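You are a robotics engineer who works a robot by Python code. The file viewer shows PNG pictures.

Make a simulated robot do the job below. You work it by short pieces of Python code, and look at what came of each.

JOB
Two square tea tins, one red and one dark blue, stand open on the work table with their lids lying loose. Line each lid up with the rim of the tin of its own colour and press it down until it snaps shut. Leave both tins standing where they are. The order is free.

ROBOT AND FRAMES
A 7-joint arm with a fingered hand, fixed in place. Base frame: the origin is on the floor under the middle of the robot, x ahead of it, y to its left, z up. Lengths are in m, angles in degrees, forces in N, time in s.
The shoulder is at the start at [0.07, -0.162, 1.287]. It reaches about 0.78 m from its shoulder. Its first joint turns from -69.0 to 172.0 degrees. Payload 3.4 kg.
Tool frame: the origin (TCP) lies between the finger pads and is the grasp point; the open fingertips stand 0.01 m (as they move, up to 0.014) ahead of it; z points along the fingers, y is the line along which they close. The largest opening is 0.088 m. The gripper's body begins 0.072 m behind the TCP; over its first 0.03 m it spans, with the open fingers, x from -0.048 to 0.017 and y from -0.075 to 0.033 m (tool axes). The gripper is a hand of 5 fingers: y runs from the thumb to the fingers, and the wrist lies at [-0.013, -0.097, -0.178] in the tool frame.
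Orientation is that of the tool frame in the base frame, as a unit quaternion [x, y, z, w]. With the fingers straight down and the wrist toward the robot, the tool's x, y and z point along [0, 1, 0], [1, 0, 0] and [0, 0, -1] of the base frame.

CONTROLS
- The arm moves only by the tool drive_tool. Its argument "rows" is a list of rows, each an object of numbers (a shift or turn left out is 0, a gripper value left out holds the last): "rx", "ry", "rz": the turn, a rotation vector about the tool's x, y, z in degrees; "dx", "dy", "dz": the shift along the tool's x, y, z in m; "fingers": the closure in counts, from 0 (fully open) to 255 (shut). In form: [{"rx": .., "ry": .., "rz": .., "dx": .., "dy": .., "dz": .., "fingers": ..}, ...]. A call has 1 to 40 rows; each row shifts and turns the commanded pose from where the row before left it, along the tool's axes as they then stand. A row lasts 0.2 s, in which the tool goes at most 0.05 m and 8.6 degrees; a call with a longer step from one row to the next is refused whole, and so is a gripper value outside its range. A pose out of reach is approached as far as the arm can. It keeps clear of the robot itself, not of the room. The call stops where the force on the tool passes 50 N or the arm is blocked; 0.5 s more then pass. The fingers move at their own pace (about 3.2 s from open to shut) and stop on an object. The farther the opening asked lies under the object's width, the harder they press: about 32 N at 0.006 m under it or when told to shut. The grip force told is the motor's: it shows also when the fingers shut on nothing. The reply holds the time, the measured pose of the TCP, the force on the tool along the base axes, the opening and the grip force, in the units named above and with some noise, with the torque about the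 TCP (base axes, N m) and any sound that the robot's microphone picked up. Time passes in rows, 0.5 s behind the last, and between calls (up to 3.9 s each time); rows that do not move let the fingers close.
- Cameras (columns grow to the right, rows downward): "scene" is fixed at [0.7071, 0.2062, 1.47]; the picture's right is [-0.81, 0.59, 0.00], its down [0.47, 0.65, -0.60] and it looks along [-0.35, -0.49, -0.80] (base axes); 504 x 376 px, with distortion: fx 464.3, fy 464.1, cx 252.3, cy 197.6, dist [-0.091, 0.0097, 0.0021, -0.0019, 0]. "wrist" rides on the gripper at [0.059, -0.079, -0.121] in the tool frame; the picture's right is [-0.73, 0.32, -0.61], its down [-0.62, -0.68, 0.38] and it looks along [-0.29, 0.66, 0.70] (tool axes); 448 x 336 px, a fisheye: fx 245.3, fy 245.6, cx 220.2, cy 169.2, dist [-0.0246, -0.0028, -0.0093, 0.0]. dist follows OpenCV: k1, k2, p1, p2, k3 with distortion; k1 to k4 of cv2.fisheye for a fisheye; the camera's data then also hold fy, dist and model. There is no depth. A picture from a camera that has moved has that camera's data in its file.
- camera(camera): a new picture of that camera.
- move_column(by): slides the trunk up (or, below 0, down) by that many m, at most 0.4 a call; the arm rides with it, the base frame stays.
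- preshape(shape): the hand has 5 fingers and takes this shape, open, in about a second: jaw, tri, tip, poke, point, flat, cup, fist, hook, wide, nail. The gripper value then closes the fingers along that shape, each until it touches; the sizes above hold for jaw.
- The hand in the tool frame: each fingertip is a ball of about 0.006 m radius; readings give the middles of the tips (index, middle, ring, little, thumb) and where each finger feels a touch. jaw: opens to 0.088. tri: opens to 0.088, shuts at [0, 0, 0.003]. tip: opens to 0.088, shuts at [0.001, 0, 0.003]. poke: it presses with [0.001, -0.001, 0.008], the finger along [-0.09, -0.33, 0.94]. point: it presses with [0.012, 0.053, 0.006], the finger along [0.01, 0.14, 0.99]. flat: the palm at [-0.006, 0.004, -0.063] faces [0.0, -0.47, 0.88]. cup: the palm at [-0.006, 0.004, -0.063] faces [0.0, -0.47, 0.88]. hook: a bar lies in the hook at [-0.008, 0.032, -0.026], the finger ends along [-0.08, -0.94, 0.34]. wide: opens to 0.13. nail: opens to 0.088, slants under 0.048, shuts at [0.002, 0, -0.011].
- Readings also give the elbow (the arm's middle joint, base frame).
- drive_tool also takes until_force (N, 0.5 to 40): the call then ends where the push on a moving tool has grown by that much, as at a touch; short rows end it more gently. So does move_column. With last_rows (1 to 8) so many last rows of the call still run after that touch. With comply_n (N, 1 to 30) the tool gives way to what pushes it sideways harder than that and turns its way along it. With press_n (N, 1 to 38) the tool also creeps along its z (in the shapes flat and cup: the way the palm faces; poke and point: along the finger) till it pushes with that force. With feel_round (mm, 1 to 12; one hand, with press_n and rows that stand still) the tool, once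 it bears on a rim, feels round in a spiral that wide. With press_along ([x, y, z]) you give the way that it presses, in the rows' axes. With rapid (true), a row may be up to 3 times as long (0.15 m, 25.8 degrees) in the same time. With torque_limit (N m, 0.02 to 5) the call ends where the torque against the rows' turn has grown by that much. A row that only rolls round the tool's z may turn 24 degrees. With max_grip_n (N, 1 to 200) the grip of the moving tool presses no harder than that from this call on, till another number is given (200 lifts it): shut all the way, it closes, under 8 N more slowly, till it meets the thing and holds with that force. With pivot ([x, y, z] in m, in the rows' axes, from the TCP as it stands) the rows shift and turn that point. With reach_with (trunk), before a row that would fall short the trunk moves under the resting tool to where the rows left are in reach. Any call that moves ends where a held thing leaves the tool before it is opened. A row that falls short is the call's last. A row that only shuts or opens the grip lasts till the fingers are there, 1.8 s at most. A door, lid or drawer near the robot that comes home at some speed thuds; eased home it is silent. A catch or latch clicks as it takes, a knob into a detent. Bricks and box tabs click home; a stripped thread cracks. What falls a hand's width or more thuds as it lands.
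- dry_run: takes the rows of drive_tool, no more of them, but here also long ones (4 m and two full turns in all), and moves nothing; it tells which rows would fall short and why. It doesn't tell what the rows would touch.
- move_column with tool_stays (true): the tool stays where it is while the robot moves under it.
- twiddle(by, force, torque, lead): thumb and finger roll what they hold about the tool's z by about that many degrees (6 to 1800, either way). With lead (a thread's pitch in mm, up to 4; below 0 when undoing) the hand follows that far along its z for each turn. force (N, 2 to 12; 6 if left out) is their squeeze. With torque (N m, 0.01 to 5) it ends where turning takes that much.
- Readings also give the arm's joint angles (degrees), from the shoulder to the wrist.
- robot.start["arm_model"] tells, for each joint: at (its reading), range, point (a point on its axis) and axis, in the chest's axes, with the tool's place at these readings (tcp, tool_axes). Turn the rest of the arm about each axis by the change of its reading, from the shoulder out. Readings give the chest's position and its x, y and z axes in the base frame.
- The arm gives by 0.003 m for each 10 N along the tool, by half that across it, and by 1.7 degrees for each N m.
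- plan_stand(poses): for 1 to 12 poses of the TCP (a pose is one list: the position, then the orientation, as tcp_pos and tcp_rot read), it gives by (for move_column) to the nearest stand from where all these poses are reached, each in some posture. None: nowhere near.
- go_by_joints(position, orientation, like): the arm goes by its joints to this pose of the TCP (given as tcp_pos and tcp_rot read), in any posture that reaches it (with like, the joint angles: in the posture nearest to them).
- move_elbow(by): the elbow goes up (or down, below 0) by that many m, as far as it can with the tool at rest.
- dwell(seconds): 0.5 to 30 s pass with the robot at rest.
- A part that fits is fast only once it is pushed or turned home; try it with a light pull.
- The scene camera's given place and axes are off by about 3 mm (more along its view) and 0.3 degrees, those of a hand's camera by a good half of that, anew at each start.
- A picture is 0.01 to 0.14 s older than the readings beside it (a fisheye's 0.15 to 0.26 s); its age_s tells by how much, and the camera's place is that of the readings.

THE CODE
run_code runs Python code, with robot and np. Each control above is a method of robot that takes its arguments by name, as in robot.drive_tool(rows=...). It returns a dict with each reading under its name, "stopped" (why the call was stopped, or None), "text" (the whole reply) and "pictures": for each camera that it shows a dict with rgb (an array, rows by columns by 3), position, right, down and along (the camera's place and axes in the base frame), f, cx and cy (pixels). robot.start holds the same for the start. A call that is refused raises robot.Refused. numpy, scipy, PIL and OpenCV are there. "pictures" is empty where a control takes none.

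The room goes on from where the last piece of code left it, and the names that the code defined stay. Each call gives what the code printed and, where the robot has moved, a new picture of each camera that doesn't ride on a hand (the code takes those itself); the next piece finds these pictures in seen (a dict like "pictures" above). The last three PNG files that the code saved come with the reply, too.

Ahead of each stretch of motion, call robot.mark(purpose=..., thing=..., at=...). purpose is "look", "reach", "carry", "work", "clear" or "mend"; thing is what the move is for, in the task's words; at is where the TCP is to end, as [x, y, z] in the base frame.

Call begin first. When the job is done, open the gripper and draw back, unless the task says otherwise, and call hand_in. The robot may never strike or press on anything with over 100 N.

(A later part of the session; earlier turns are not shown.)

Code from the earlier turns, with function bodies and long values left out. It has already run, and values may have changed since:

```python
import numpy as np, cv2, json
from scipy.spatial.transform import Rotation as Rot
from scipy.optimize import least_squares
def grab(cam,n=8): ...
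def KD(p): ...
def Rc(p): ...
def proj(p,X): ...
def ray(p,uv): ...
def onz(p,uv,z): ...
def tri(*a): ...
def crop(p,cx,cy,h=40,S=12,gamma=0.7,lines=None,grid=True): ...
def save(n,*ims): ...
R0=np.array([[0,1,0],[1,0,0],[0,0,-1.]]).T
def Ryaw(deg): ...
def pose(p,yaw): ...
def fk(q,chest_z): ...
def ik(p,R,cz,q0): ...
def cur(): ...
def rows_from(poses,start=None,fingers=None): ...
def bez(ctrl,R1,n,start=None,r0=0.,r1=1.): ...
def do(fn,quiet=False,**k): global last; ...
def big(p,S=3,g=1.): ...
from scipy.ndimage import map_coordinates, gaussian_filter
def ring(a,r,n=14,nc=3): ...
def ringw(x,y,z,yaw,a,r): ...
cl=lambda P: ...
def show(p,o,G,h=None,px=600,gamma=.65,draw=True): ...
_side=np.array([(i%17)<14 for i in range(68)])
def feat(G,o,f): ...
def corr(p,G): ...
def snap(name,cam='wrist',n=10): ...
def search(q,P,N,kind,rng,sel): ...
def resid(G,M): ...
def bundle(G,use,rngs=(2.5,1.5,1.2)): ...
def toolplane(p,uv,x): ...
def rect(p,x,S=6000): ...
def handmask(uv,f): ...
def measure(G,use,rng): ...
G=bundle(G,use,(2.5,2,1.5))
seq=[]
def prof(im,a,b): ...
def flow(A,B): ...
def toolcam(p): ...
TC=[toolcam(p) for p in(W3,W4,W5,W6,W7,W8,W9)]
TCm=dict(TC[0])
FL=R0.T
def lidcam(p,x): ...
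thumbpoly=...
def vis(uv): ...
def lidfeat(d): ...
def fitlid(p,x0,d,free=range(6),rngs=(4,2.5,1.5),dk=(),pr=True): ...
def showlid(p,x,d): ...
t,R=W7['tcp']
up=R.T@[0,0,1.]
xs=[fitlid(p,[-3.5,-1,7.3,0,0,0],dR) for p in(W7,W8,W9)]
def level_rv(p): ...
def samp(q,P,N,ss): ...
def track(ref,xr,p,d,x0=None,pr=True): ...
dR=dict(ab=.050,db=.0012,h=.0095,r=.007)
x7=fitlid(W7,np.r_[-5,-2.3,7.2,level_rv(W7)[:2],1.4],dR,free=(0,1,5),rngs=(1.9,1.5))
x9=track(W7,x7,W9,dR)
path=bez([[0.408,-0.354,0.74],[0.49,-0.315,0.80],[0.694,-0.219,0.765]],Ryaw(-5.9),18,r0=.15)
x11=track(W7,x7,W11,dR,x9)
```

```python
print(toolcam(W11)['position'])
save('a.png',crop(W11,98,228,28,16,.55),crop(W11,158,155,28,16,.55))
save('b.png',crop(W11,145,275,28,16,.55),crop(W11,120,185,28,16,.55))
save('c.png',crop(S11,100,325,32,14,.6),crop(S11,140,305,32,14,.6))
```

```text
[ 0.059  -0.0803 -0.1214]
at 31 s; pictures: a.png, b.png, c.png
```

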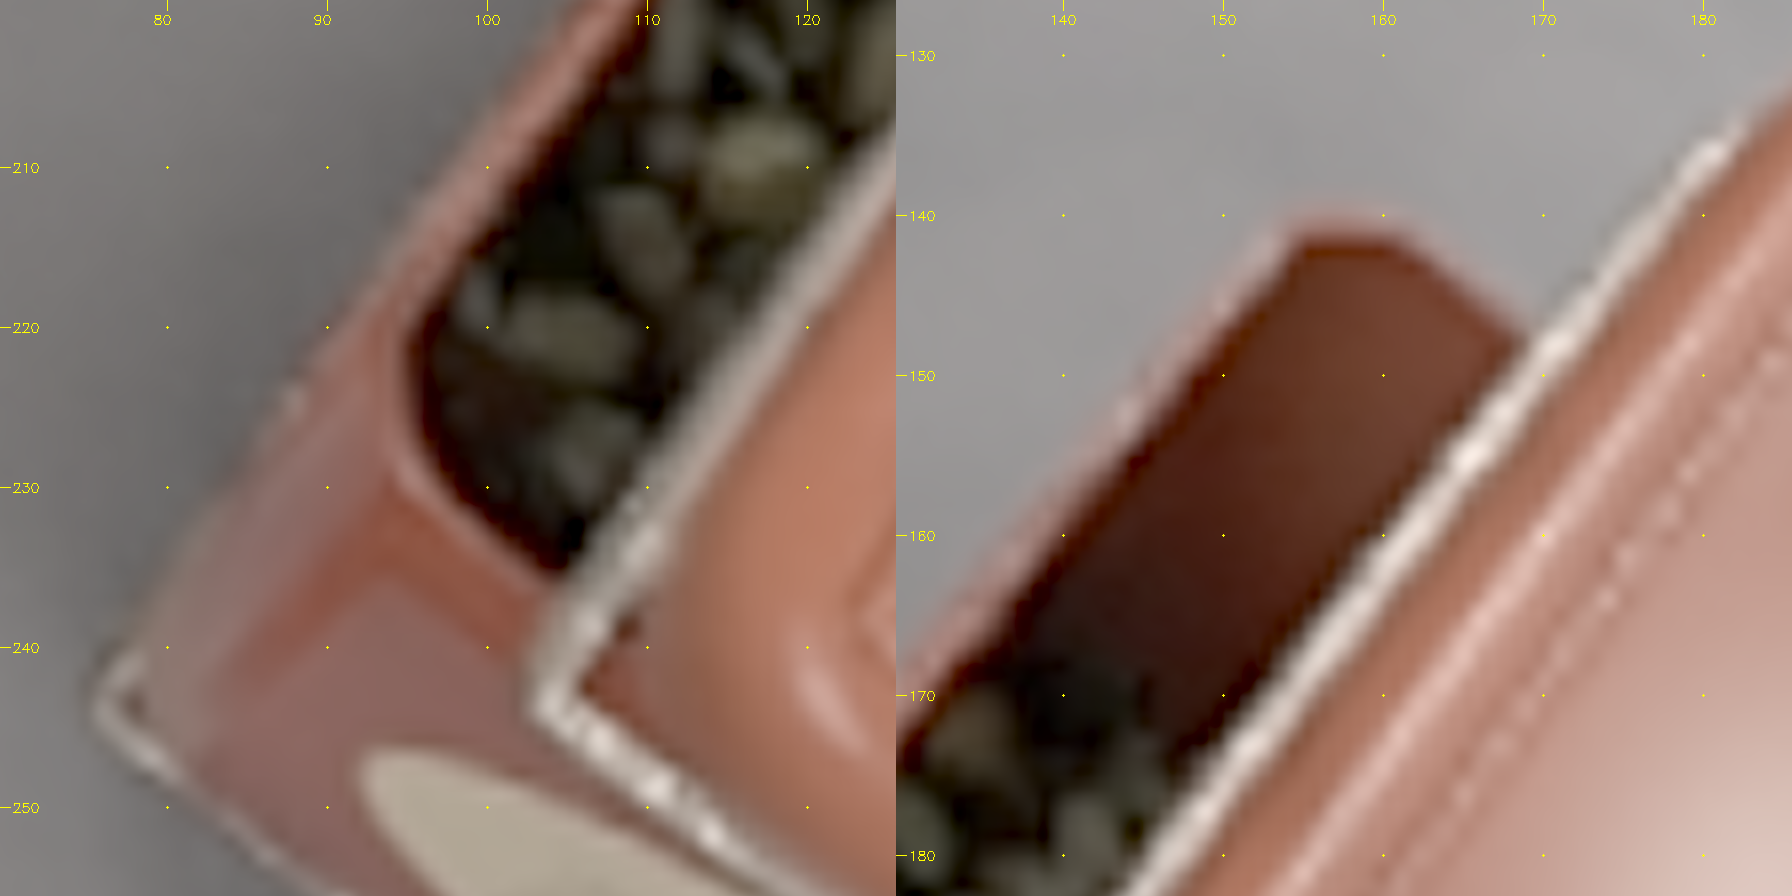

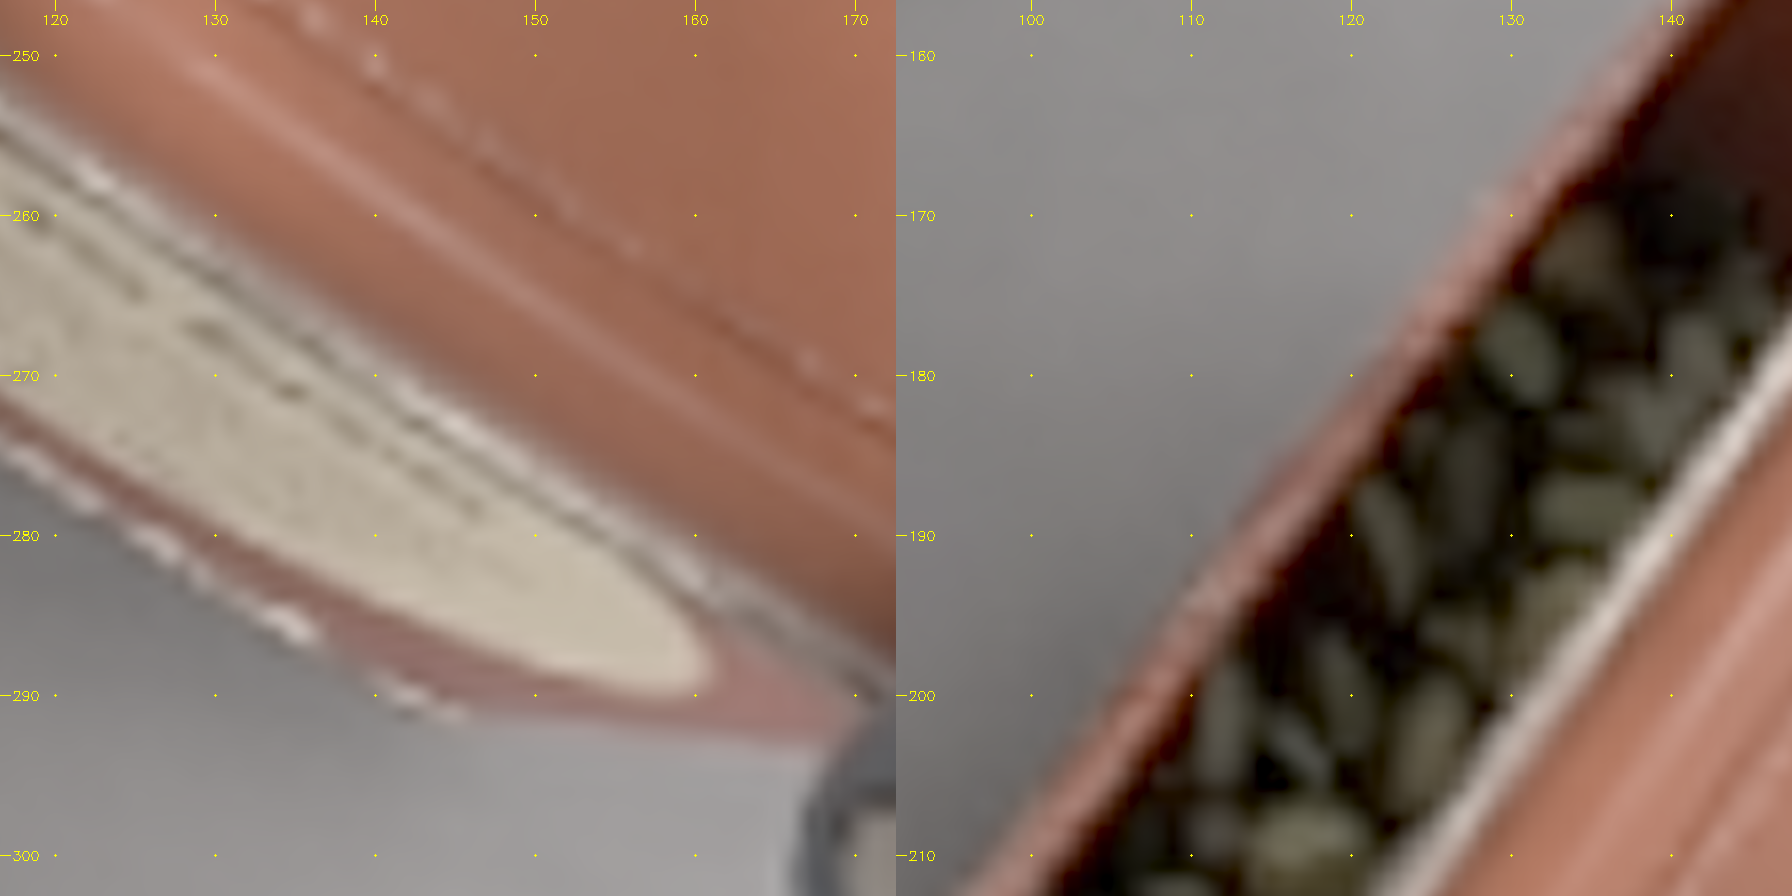

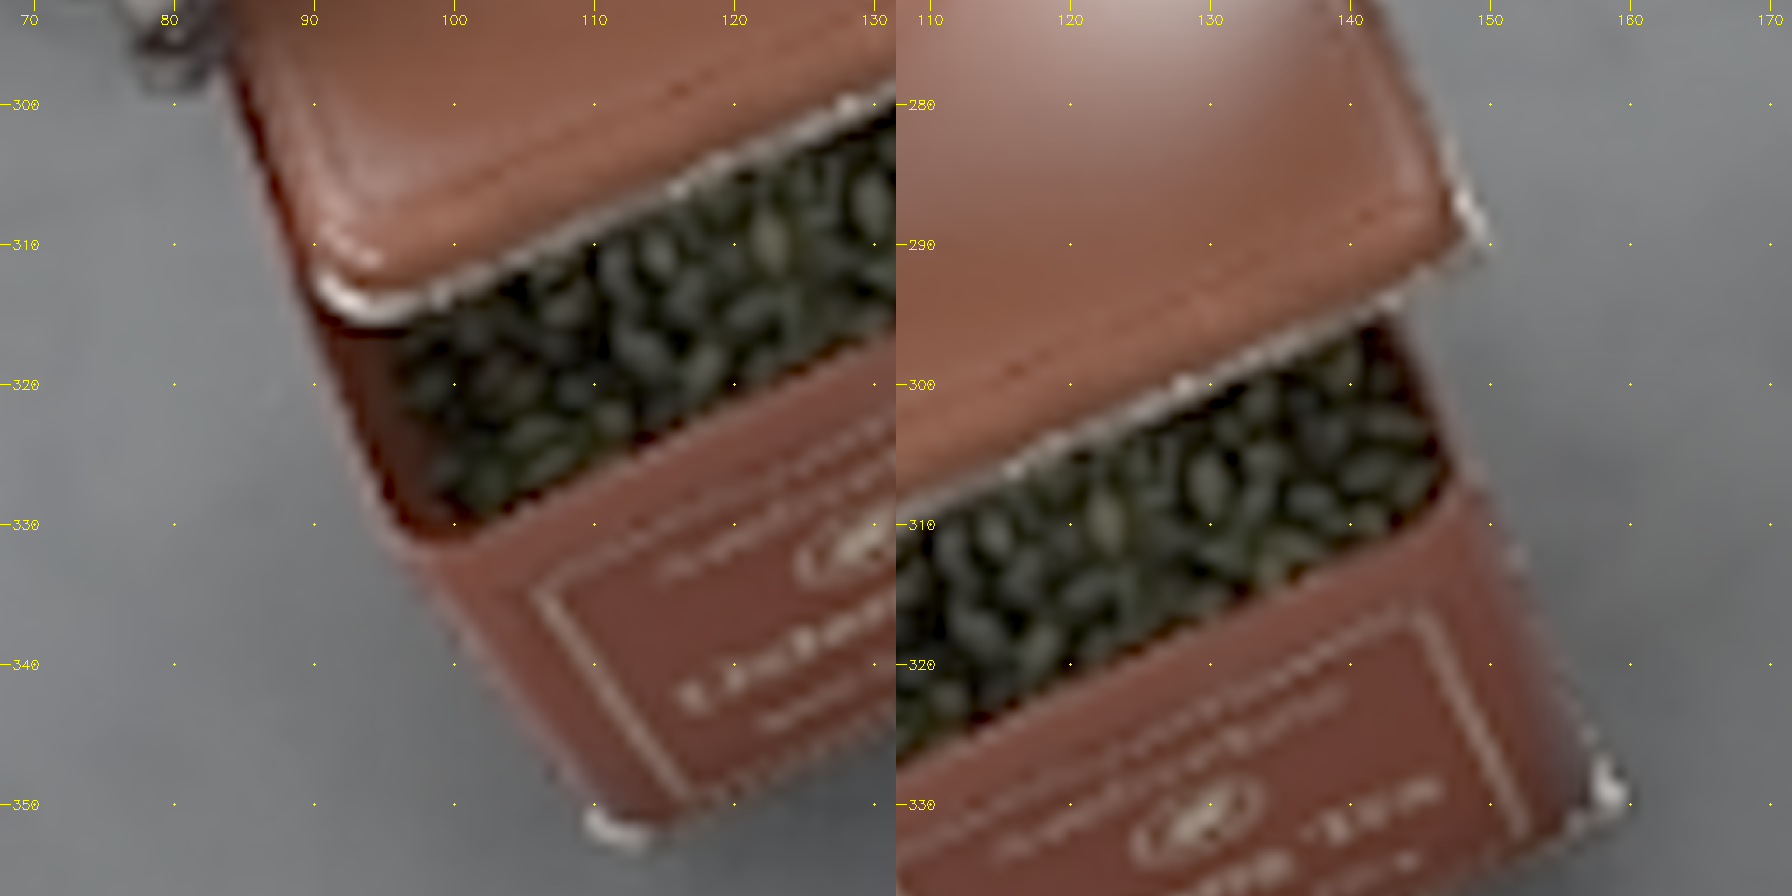

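```python
def worldcam(p):
    t,R=p['tcp'];q=dict(TCm);q['rgb']=p['rgb'];q['position']=t+R@TCm['position']
    for k in('right','down','along'): q[k]=R@TCm[k]
    return q
def refine(p,pts,dirn,rng=1.5):
    t=np.array(dirn,float);t/=np.linalg.norm(t);n=np.array([-t[1],t[0]]);ss=np.arange(-4,4.01,.05);o=[]
    for u in np.array(pts,float):
        P=u+ss[:,None,None]*n+np.linspace(-1.2,1.2,5)[None,:,None]*t
        pr=map_coordinates(p['rgb'].mean(2),[P[...,1],P[...,0]],order=3).mean(1);g=np.abs(gaussian_filter(pr,8,order=1));g[np.abs(ss)>rng]=0;o.append(u+n*ss[np.argmax(g)])
    return np.array(o)
def lidworld(p,x):
    t,R=p['tcp'];Rl=R@Rot.from_rotvec(x[3:6],degrees=True).as_matrix()@FL;return t+R@x[:3]/1000,Rl
q=worldcam(W11);Lc,Rl=lidworld(W11,x11);print('lid',Lc,Rot.from_matrix(Rl).as_euler('xyz',degrees=True))
side=refine(W11,[(98,217),(100,214.2),(107,204),(114,193.5),(124.5,179.3),(131,171),(138,162.3),(146,152),(152,145)],(0.6,-.8))
near=refine(W11,[(101.5,233.4),(103.3,234.8)],(.8,.6));far=refine(W11,[(164,143.5),(167,146.2)],(.76,.65))
for z in(.723,.726,.729):
    A=onz(q,side,z);k=np.polyfit(A[:,0],A[:,1],1);yaw=np.arctan(k[0]);Rz=Rot.from_euler('z',yaw).as_matrix()
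    a=((A-Lc)@Rz)[:,1];n_=((onz(q,near,z)-Lc)@Rz)[:,0];f_=((onz(q,far,z)-Lc)@Rz)[:,0];w=f_.mean()-n_.mean()
    print(z,'yaw',np.degrees(yaw).round(2),'sd',a.std().round(5),n_,f_,'w',w.round(4),'centre rel',np.array([(f_.mean()+n_.mean())/2,a.mean()-w/2]))
B=(onz(q,[(76.3,244),(120,276.8),(135,285.8),(145,291.3)],.621)-Lc)@Rz;print('bead',B)
# scene camera: lid bead corners against rim
qs=corr(S11,G)
P=ringw(0,0,.001,0,.050,.002)[0]@Rl.T+Lc
Pt=ringw(0,0,.0095,0,.0488,.007)[0]@Rl.T+Lc
save('c.png',crop(qs,118,295,45,11,.6,lines=[cl(P),cl(Pt),cl(feat(G,'rt','out')[0])]))
```

```text
lid [ 0.6898 -0.2246  0.7598] [ 0.4317 -0.2493 -7.6224]
0.723 yaw -6.73 sd 7e-05 [-0.0359 -0.036 ] [0.0606 0.0606] w 0.0966 centre rel [0.0123 0.0123]
0.726 yaw -6.73 sd 7e-05 [-0.0367 -0.0367] [0.0581 0.0581] w 0.0948 centre rel [0.0107 0.0132]
0.729 yaw -6.73 sd 6e-05 [-0.0375 -0.0375] [0.0556 0.0556] w 0.0931 centre rel [0.009  0.0141]
bead [[-0.0367  0.0609 -0.1388]
 [-0.0382  0.0026 -0.1388]
 [-0.0378 -0.017  -0.1388]
 [-0.0373 -0.0303 -0.1388]]
at 31 s; pictures: c.png
```

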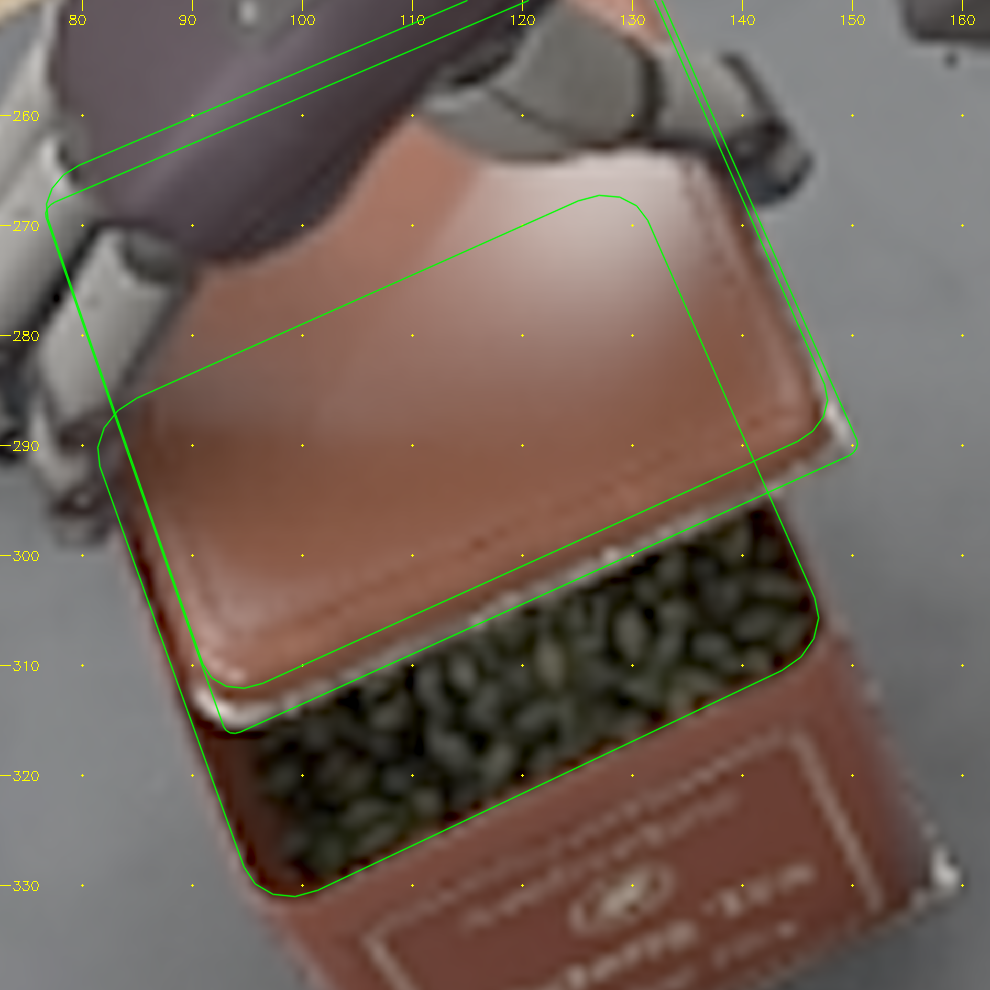

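```python
tin_c=Lc+Rz@[0.0101,0.0138,0];print(tin_c)
def tcp_for(c,yaw,x):
    Rl=Rot.from_euler('z',yaw,degrees=True).as_matrix();R=Rl@(Rot.from_rotvec(x[3:6],degrees=True).as_matrix()@FL).T
    return np.array(c)-R@x[:3]/1000,R
p,R=tcp_for([tin_c[0],tin_c[1],0.7315],-6.9,x11);print(p)
do(robot.drive_tool,rows=rows_from(bez([p+[0,0,.018],p],R,6)))
snap('W12');snap('S12','scene')
x12=track(W7,x7,W12,dR,x11)
Lc,Rl=lidworld(W12,x12);print('lid',Lc,Rot.from_matrix(Rl).as_euler('xyz',degrees=True),toolcam(W12)['position'])
save('a.png',crop(W12,150,215,90,5,.6),crop(S12,120,310,45,10,.6))
save('b.png',crop(W12,100,240,28,16,.55),crop(W12,145,270,28,16,.55))
```

```text
[ 0.7014 -0.212   0.7598]
[ 0.7051 -0.2072  0.7392]
time_s: 32.9
tcp_pos: [0.7045, -0.208, 0.737]
tcp_rot: [0.74, 0.673, -0.003, 0.002]
ft_force: [0.8, 0.6, -0.3]
wrist_torque: [0.0, -0.06, -0.01]
opening: 0.0978
finger_force: 7.2
shape: wide
fingertips: [[0.0048, 0.0527, -0.0005], [-0.0099, 0.0527, 0.0026], [-0.0236, 0.0519, -0.0009], [-0.0368, 0.0462, -0.0145], [0.0, -0.0555, -0.0023]]
touch: [[0.0047, 0.0497, 0.0004], [-0.0088, 0.0493, 0.0022], [-0.0229, 0.0485, 0.0014], -, [0.0004, -0.0534, -0.0014]]
joint angles: [65.7, 21.2, -51.9, 44.4, 39.3, -57.8, 24.1]
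elbow: [0.3468, -0.2544, 0.9232]
joints allow a turn about the tool's z of: [40.0, -30.0]
trunk travel left (down, up): [-0.515, 0.425]
chest position: [0.001, -0.002, 1.0294]
chest axes: [[1.0, 0.0, -0.0013], [0.0, 1.0, 0.0015], [0.0013, -0.0015, 1.0]]
--
W12 [-5.06 -3.29  7.87  0.4   0.32  1.59] 66 0.1 [0.03 0.05 0.06 0.08 0.09 0.03]
lid [ 0.7007 -0.2128  0.7292] [-0.0962  0.4543 -7.0228] [ 0.0578 -0.0793 -0.1216]
at 33 s; pictures: scene, a.png, b.png
```

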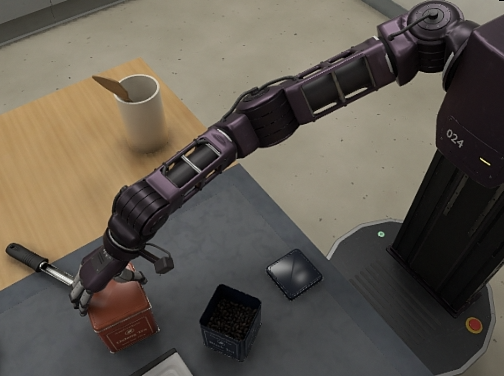

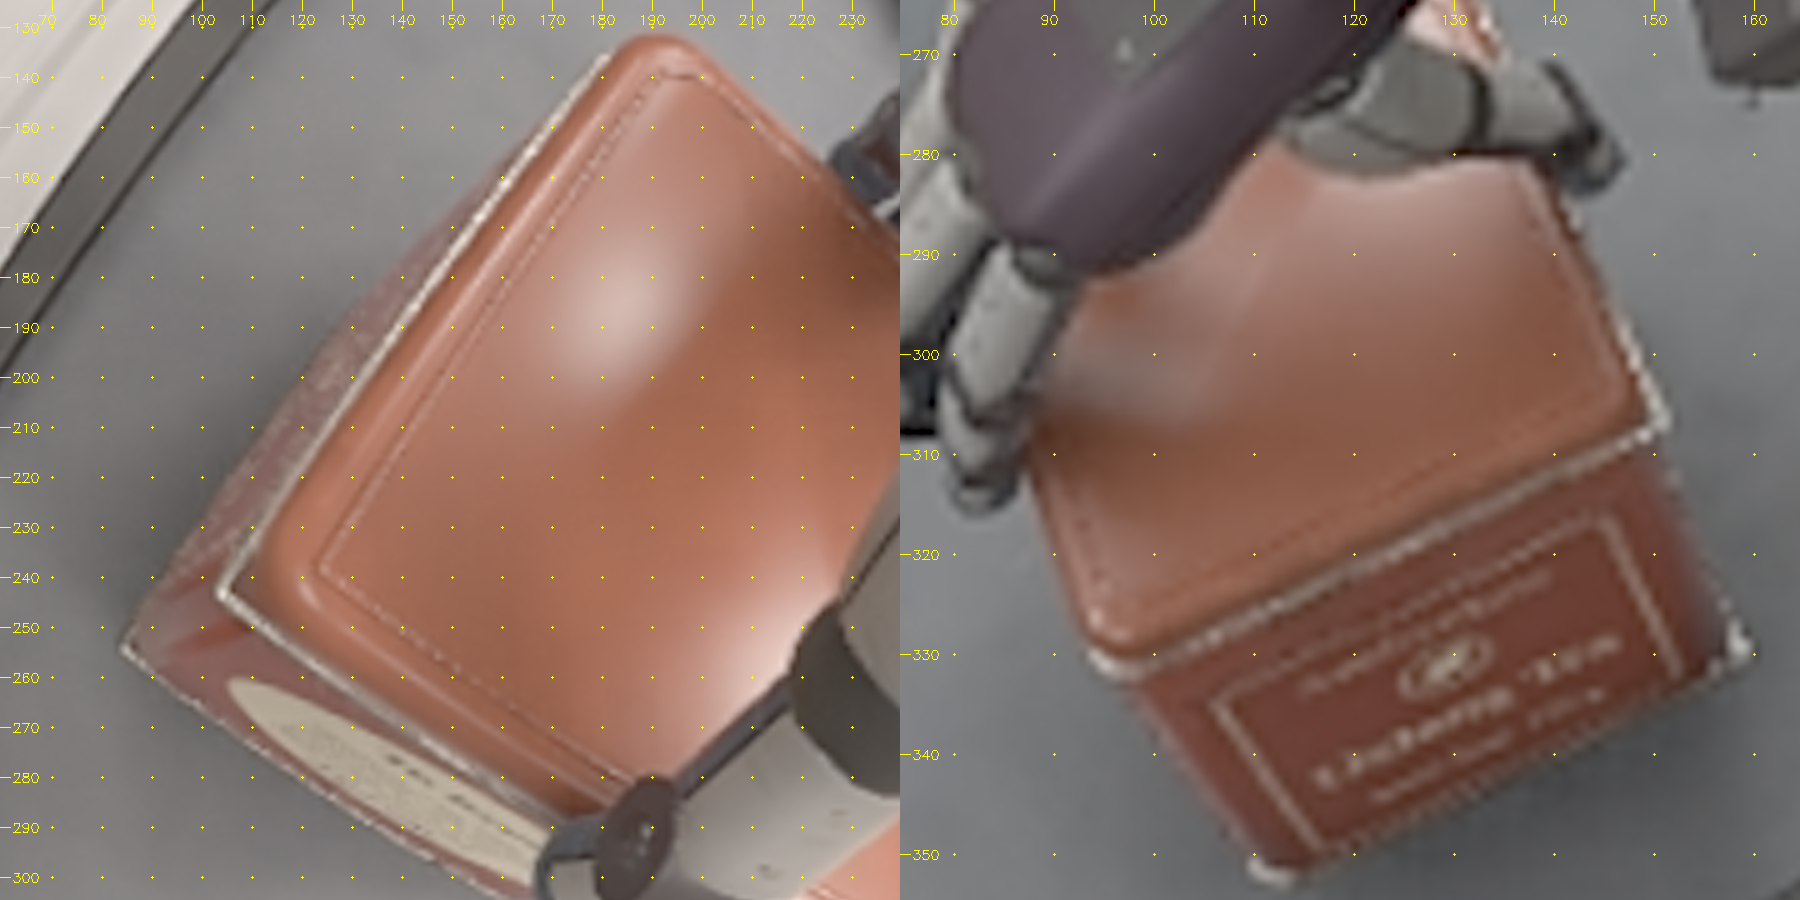

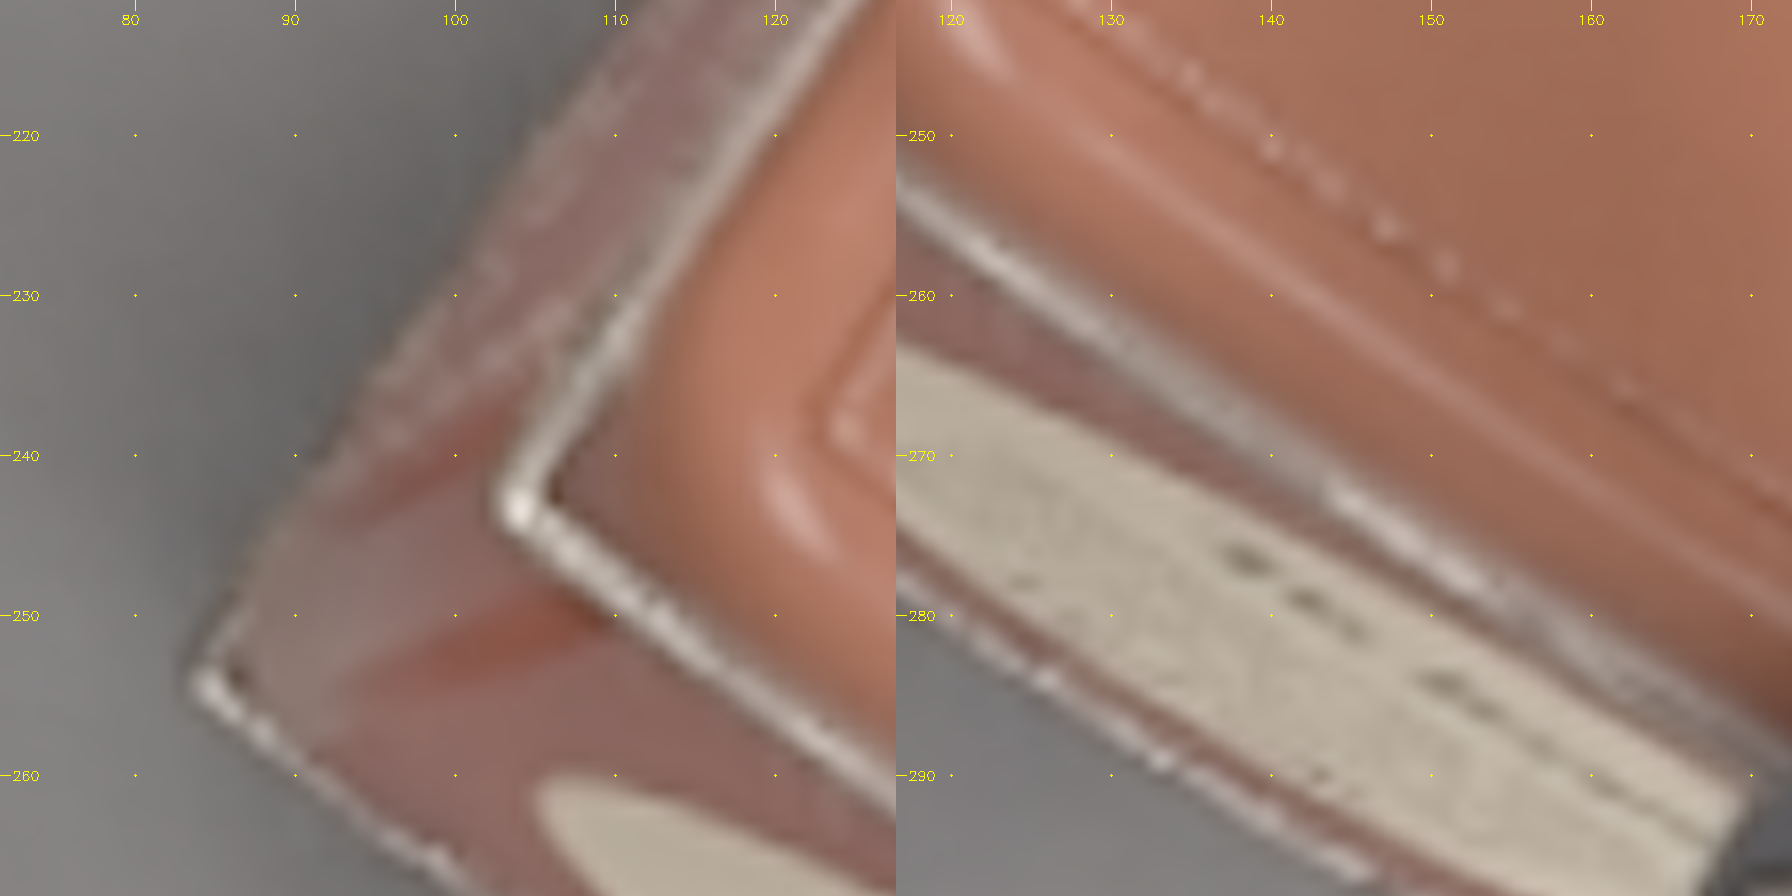

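```python
q=worldcam(W12)
B=(onz(q,[(84.4,254.5),(99,265.4),(126,284),(133,289),(145,296.3)],.621)-Lc)@Rz;print('bead',B)
print('tin centre rel lid', B[0,:2]-[-.0468,.0471], (tin_c-Lc)@Rz)
qs=corr(S12,G)
# scene: lid's near bead line and corners against the rim's near inner edge, both from this camera
for z in(.728,.730,.732):
    print(z,((onz(qs,[(93.9,331.3),(151.4,307.8)],z)-[G['rt_x'],G['rt_y'],0])@Rz)[:,:2].ravel())
P=ringw(G['rt_x'],G['rt_y'],.7298,G['rt_w'],.0495,.002)[0]
save('c.png',crop(qs,120,305,42,12,.6,lines=[cl(P)]))
```

```text
bead [[-0.0462  0.0483 -0.1082]
 [-0.0462  0.0313 -0.1082]
 [-0.0464 -0.0003 -0.1082]
 [-0.047  -0.0088 -0.1082]
 [-0.047  -0.0232 -0.1082]]
tin centre rel lid [0.0006 0.0012] [0.0006 0.0008 0.0306]
0.728 [ 0.0496  0.0427 -0.0509  0.0497]
0.73 [ 0.0493  0.0437 -0.0509  0.0507]
0.732 [ 0.049   0.0447 -0.0509  0.0517]
at 33 s; pictures: c.png
```

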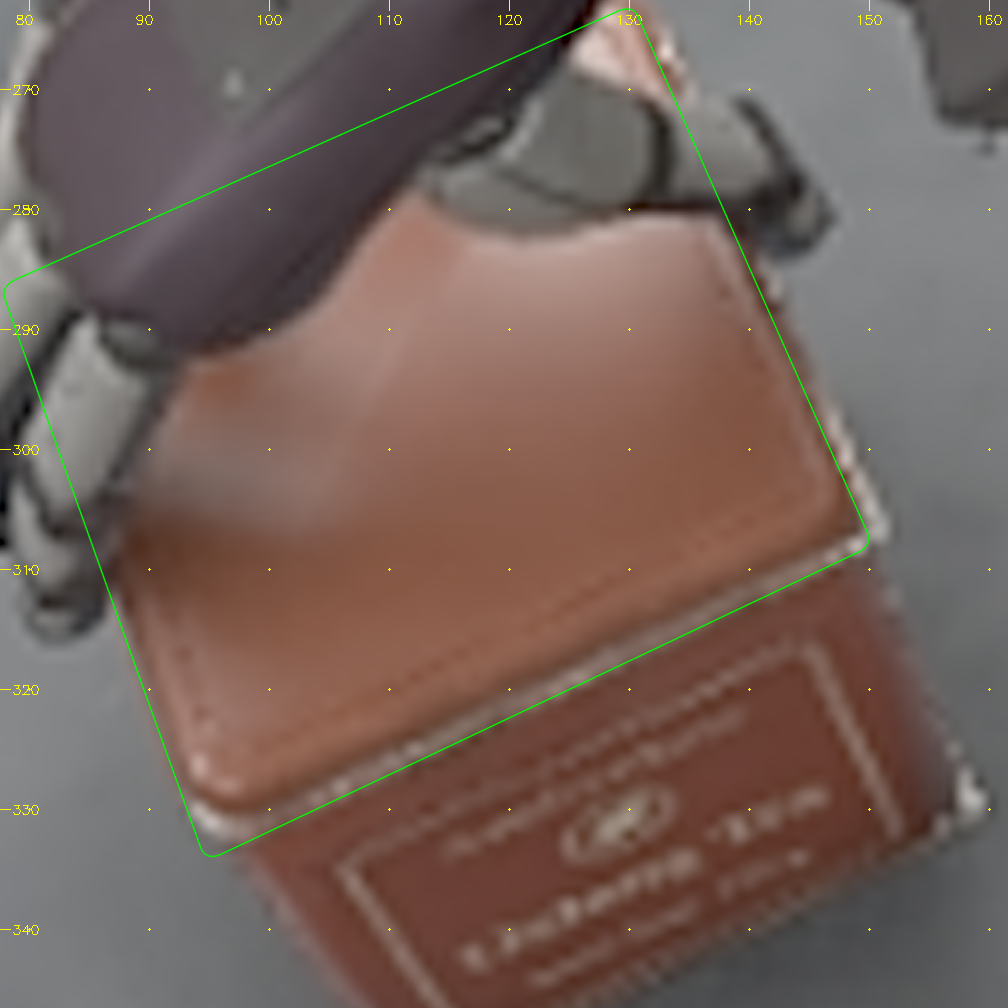

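```python
do(robot.drive_tool,rows=[dict(dx=.0011,dy=.0007,dz=.0003)]+[dict(dz=.0012)]*11,until_force=3.0)
snap('W13');snap('S13','scene')
x13=track(W7,x7,W13,dR,x12)
Lc,Rl=lidworld(W13,x13);print('lid',Lc,Rot.from_matrix(Rl).as_euler('xyz',degrees=True),toolcam(W13)['position'])
save('a.png',crop(W13,150,215,90,5,.6),crop(S13,120,310,45,10,.6))
```

```text
time_s: 35.0
tcp_pos: [0.7052, -0.2063, 0.7321]
tcp_rot: [0.74, 0.673, -0.003, 0.002]
ft_force: [-0.8, -0.1, -0.6]
wrist_torque: [0.01, -0.02, -0.01]
opening: 0.0978
finger_force: 7.8
shape: wide
fingertips: [[0.0048, 0.0527, -0.0005], [-0.0099, 0.0527, 0.0026], [-0.0236, 0.0519, -0.0009], [-0.0368, 0.0462, -0.0145], [0.0, -0.0555, -0.0023]]
touch: [[0.005, 0.0479, -0.0014], [-0.0087, 0.0481, 0.0016], [-0.023, 0.0478, -0.0008], -, [-0.0001, -0.0517, -0.0021]]
joint angles: [65.6, 20.5, -51.8, 43.0, 39.1, -56.9, 23.7]
elbow: [0.3482, -0.2492, 0.9228]
joints allow a turn about the tool's z of: [40.0, -20.0]
trunk travel left (down, up): [-0.515, 0.425]
chest position: [0.0009, -0.0019, 1.0294]
chest axes: [[1.0, 0.0, -0.0013], [0.0, 1.0, 0.0015], [0.0013, -0.0015, 1.0]]
stopped in row 8: the force on the tool changed by as much as was asked; the commanded pose now lies on the row's line, as far along as the tool got
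--
W13 [-5.27 -3.5   7.24 -0.06 -0.74  1.69] 66 0.09 [0.03 0.04 0.06 0.08 0.08 0.03]
lid [ 0.7012 -0.2113  0.7249] [-1.1446 -0.0163 -7.1236] [ 0.058  -0.0804 -0.1227]
at 35 s; pictures: scene, a.png
```

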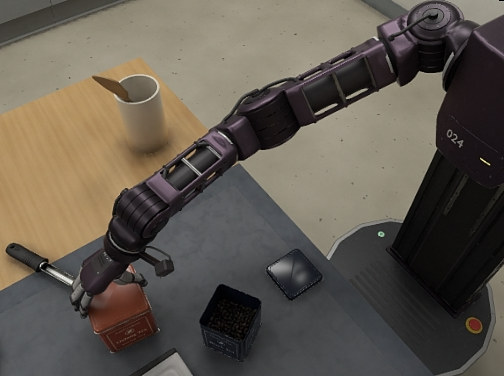

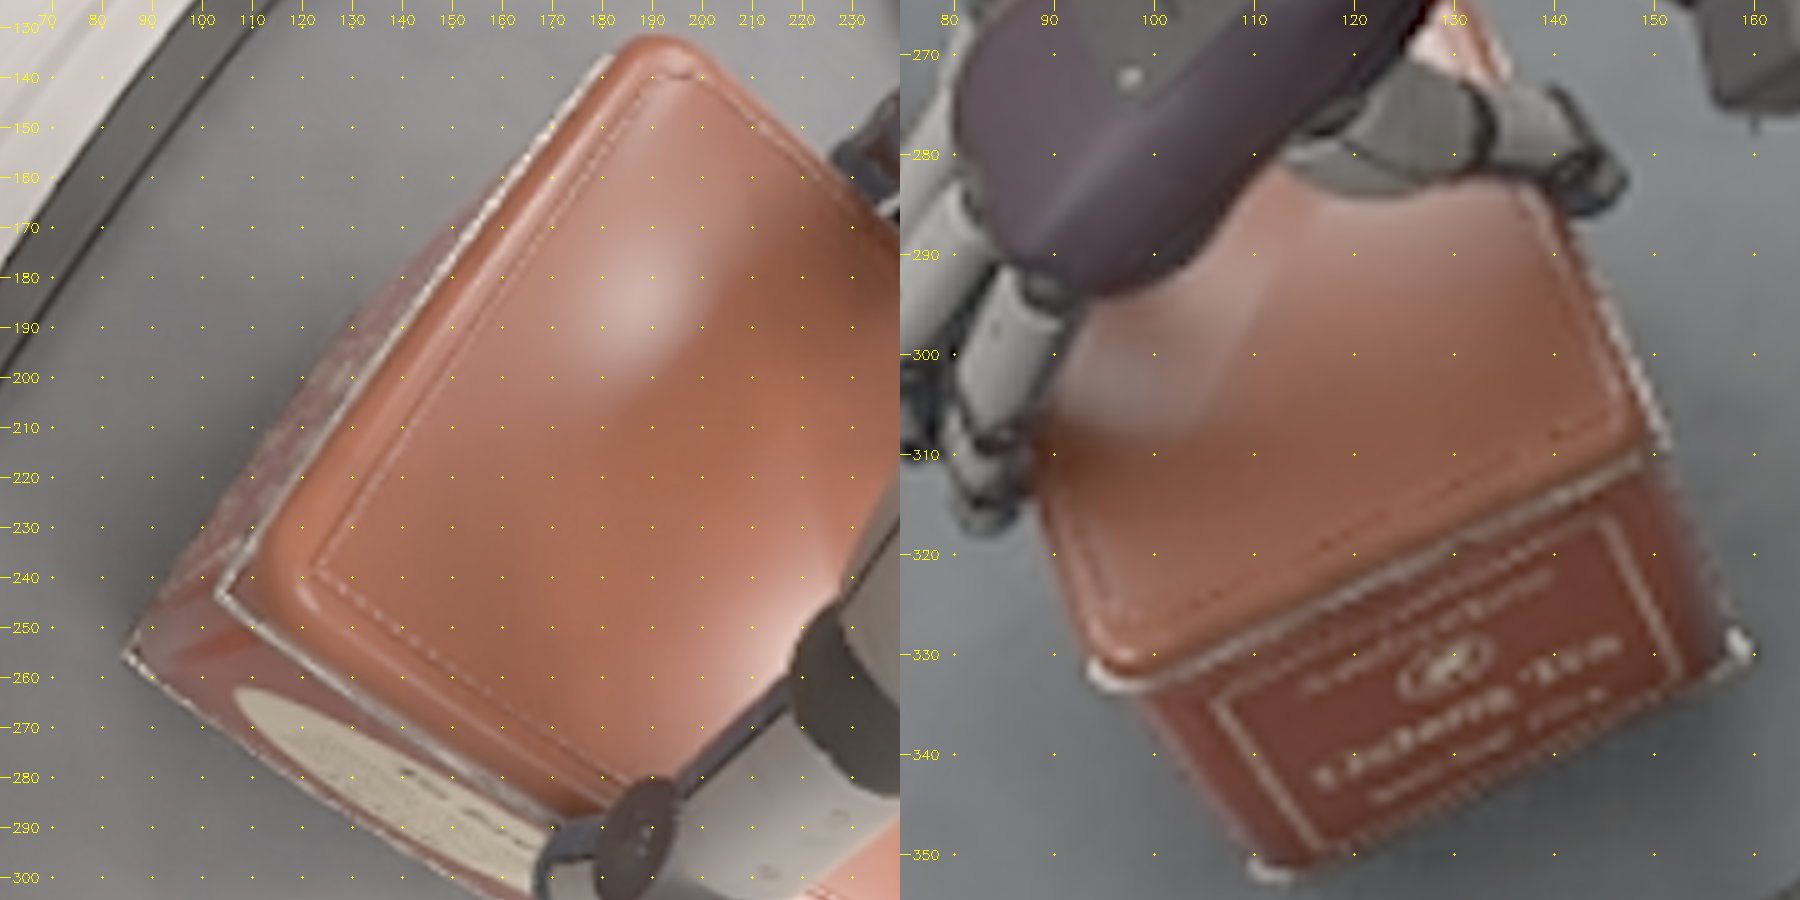

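```python
robot.mark(purpose='work',thing='red lid',at=[0.705,-0.207,0.724])
do(robot.drive_tool,rows=[dict(dx=-.0004)]+[dict()]*5,press_n=7,max_grip_n=12)
snap('W14',n=6);snap('S14','scene',n=6)
x14=track(W7,x7,W14,dR,x13)
Lc,Rl=lidworld(W14,x14);print('lid',Lc,Rot.from_matrix(Rl).as_euler('xyz',degrees=True),toolcam(W14)['position'])
save('a.png',crop(W14,150,215,90,5,.6),crop(S14,120,310,45,10,.6))
```

```text
time_s: 36.5
tcp_pos: [0.7053, -0.2077, 0.7279]
tcp_rot: [0.739, 0.673, -0.004, 0.001]
ft_force: [1.4, 0.1, 5.5]
mean force: [0.3, -0.18, 4.97]
wrist_torque: [-0.04, 0.16, 0.04]
opening: 0.0948
finger_force: 11.9
shape: wide
fingertips: [[0.0048, 0.0527, -0.0005], [-0.0095, 0.0517, 0.0032], [-0.0233, 0.0515, 0.0], [-0.0357, 0.0458, -0.0157], [0.0014, -0.0562, -0.0009]]
touch: [[0.0046, 0.0491, -0.0004], [-0.0099, 0.0484, 0.0032], [-0.0227, 0.0478, 0.0001], -, [0.0013, -0.052, -0.0017]]
joint angles: [65.6, 19.8, -51.6, 41.0, 39.4, -55.8, 22.6]
elbow: [0.3477, -0.2466, 0.9211]
joints allow a turn about the tool's z of: [40.0, -20.0]
trunk travel left (down, up): [-0.515, 0.425]
chest position: [0.0003, -0.0009, 1.0295]
chest axes: [[1.0, 0.0, -0.0003], [0.0, 1.0, 0.0011], [0.0003, -0.0011, 1.0]]
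--
W14 [-4.85 -3.02  7.99 -0.67  0.31  2.03] 67 0.09 [0.03 0.05 0.06 0.08 0.09 0.03]
lid [ 0.7018 -0.2123  0.72  ] [-0.0992 -0.453  -7.3753] [ 0.0591 -0.0786 -0.1209]
at 37 s; pictures: scene, a.png
```

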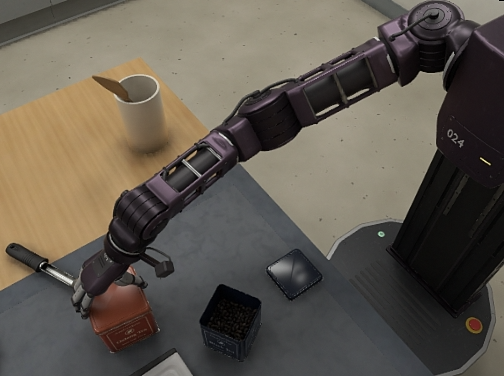

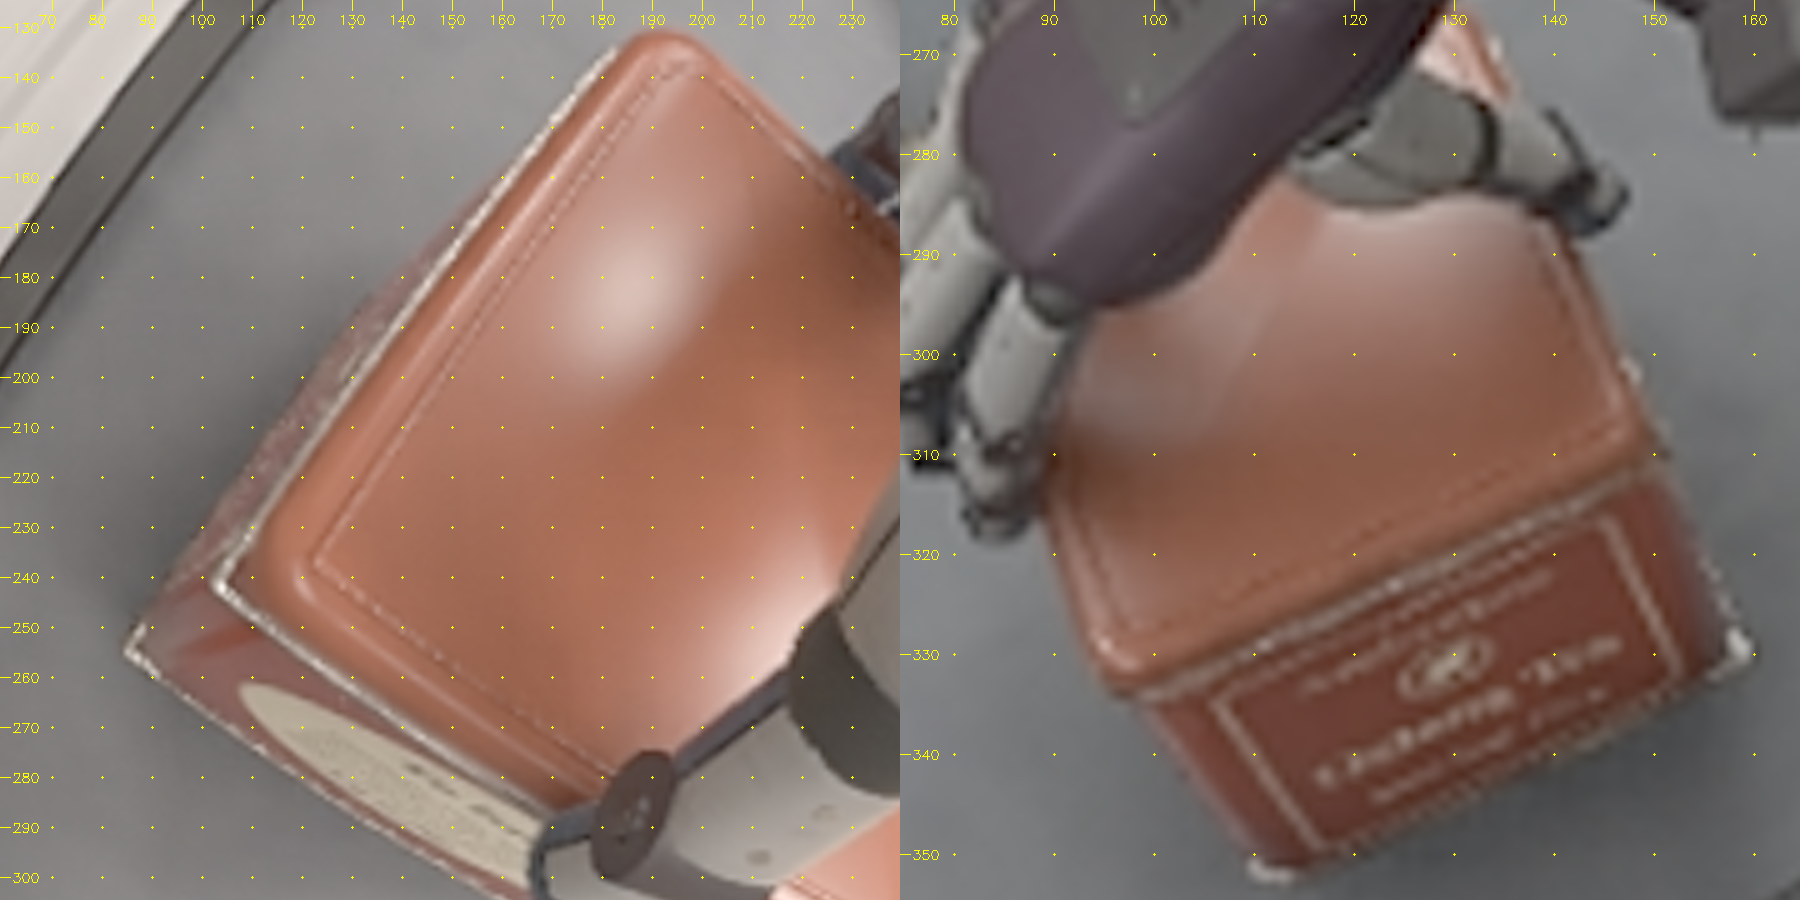

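```python
do(robot.drive_tool,rows=[dict(dz=.0005)]+[dict(dz=.0012)]*6+[dict()]*2,max_grip_n=24)
snap('W15',n=6);snap('S15','scene',n=6)
x15=track(W7,x7,W15,dR,x14)
Lc,Rl=lidworld(W15,x15);print('lid',Lc,Rot.from_matrix(Rl).as_euler('xyz',degrees=True),toolcam(W15)['position'])
save('a.png',crop(W15,150,215,90,5,.6),crop(S15,120,310,45,10,.6))
```

```text
time_s: 38.5
tcp_pos: [0.7041, -0.2064, 0.7263]
tcp_rot: [0.739, 0.673, -0.003, 0.0]
ft_force: [1.0, -1.4, 16.9]
mean force: [2.02, -1.61, 16.94]
wrist_torque: [0.03, 0.52, -0.05]
opening: 0.0912
finger_force: 24.3
shape: wide
fingertips: [[0.0048, 0.0527, -0.0005], [-0.0096, 0.053, 0.0019], [-0.0231, 0.0519, -0.0008], [-0.0357, 0.0458, -0.0157], [0.0002, -0.0546, -0.0004]]
touch: [[0.0043, 0.0498, -0.0014], [-0.0092, 0.0499, 0.0027], [-0.0234, 0.049, -0.0001], -, [-0.0001, -0.0508, -0.0005]]
joint angles: [65.8, 19.3, -51.4, 39.8, 39.7, -55.6, 22.1]
elbow: [0.3474, -0.2423, 0.9238]
joints allow a turn about the tool's z of: [40.0, -20.0]
trunk travel left (down, up): [-0.515, 0.425]
chest position: [-0.0009, -0.0004, 1.0293]
chest axes: [[1.0, 0.0, 0.0013], [0.0, 1.0, 0.0008], [-0.0013, -0.0008, 1.0]]
heard: snap
--
W15 [-5.28 -2.23  8.04 -0.78  0.31  1.93] 66 0.1 [0.03 0.05 0.06 0.08 0.09 0.03]
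lid [ 0.7014 -0.2115  0.7183] [ 0.0566 -0.5513 -7.2806] [ 0.0593 -0.0792 -0.121 ]
at 39 s; pictures: scene, a.png
```

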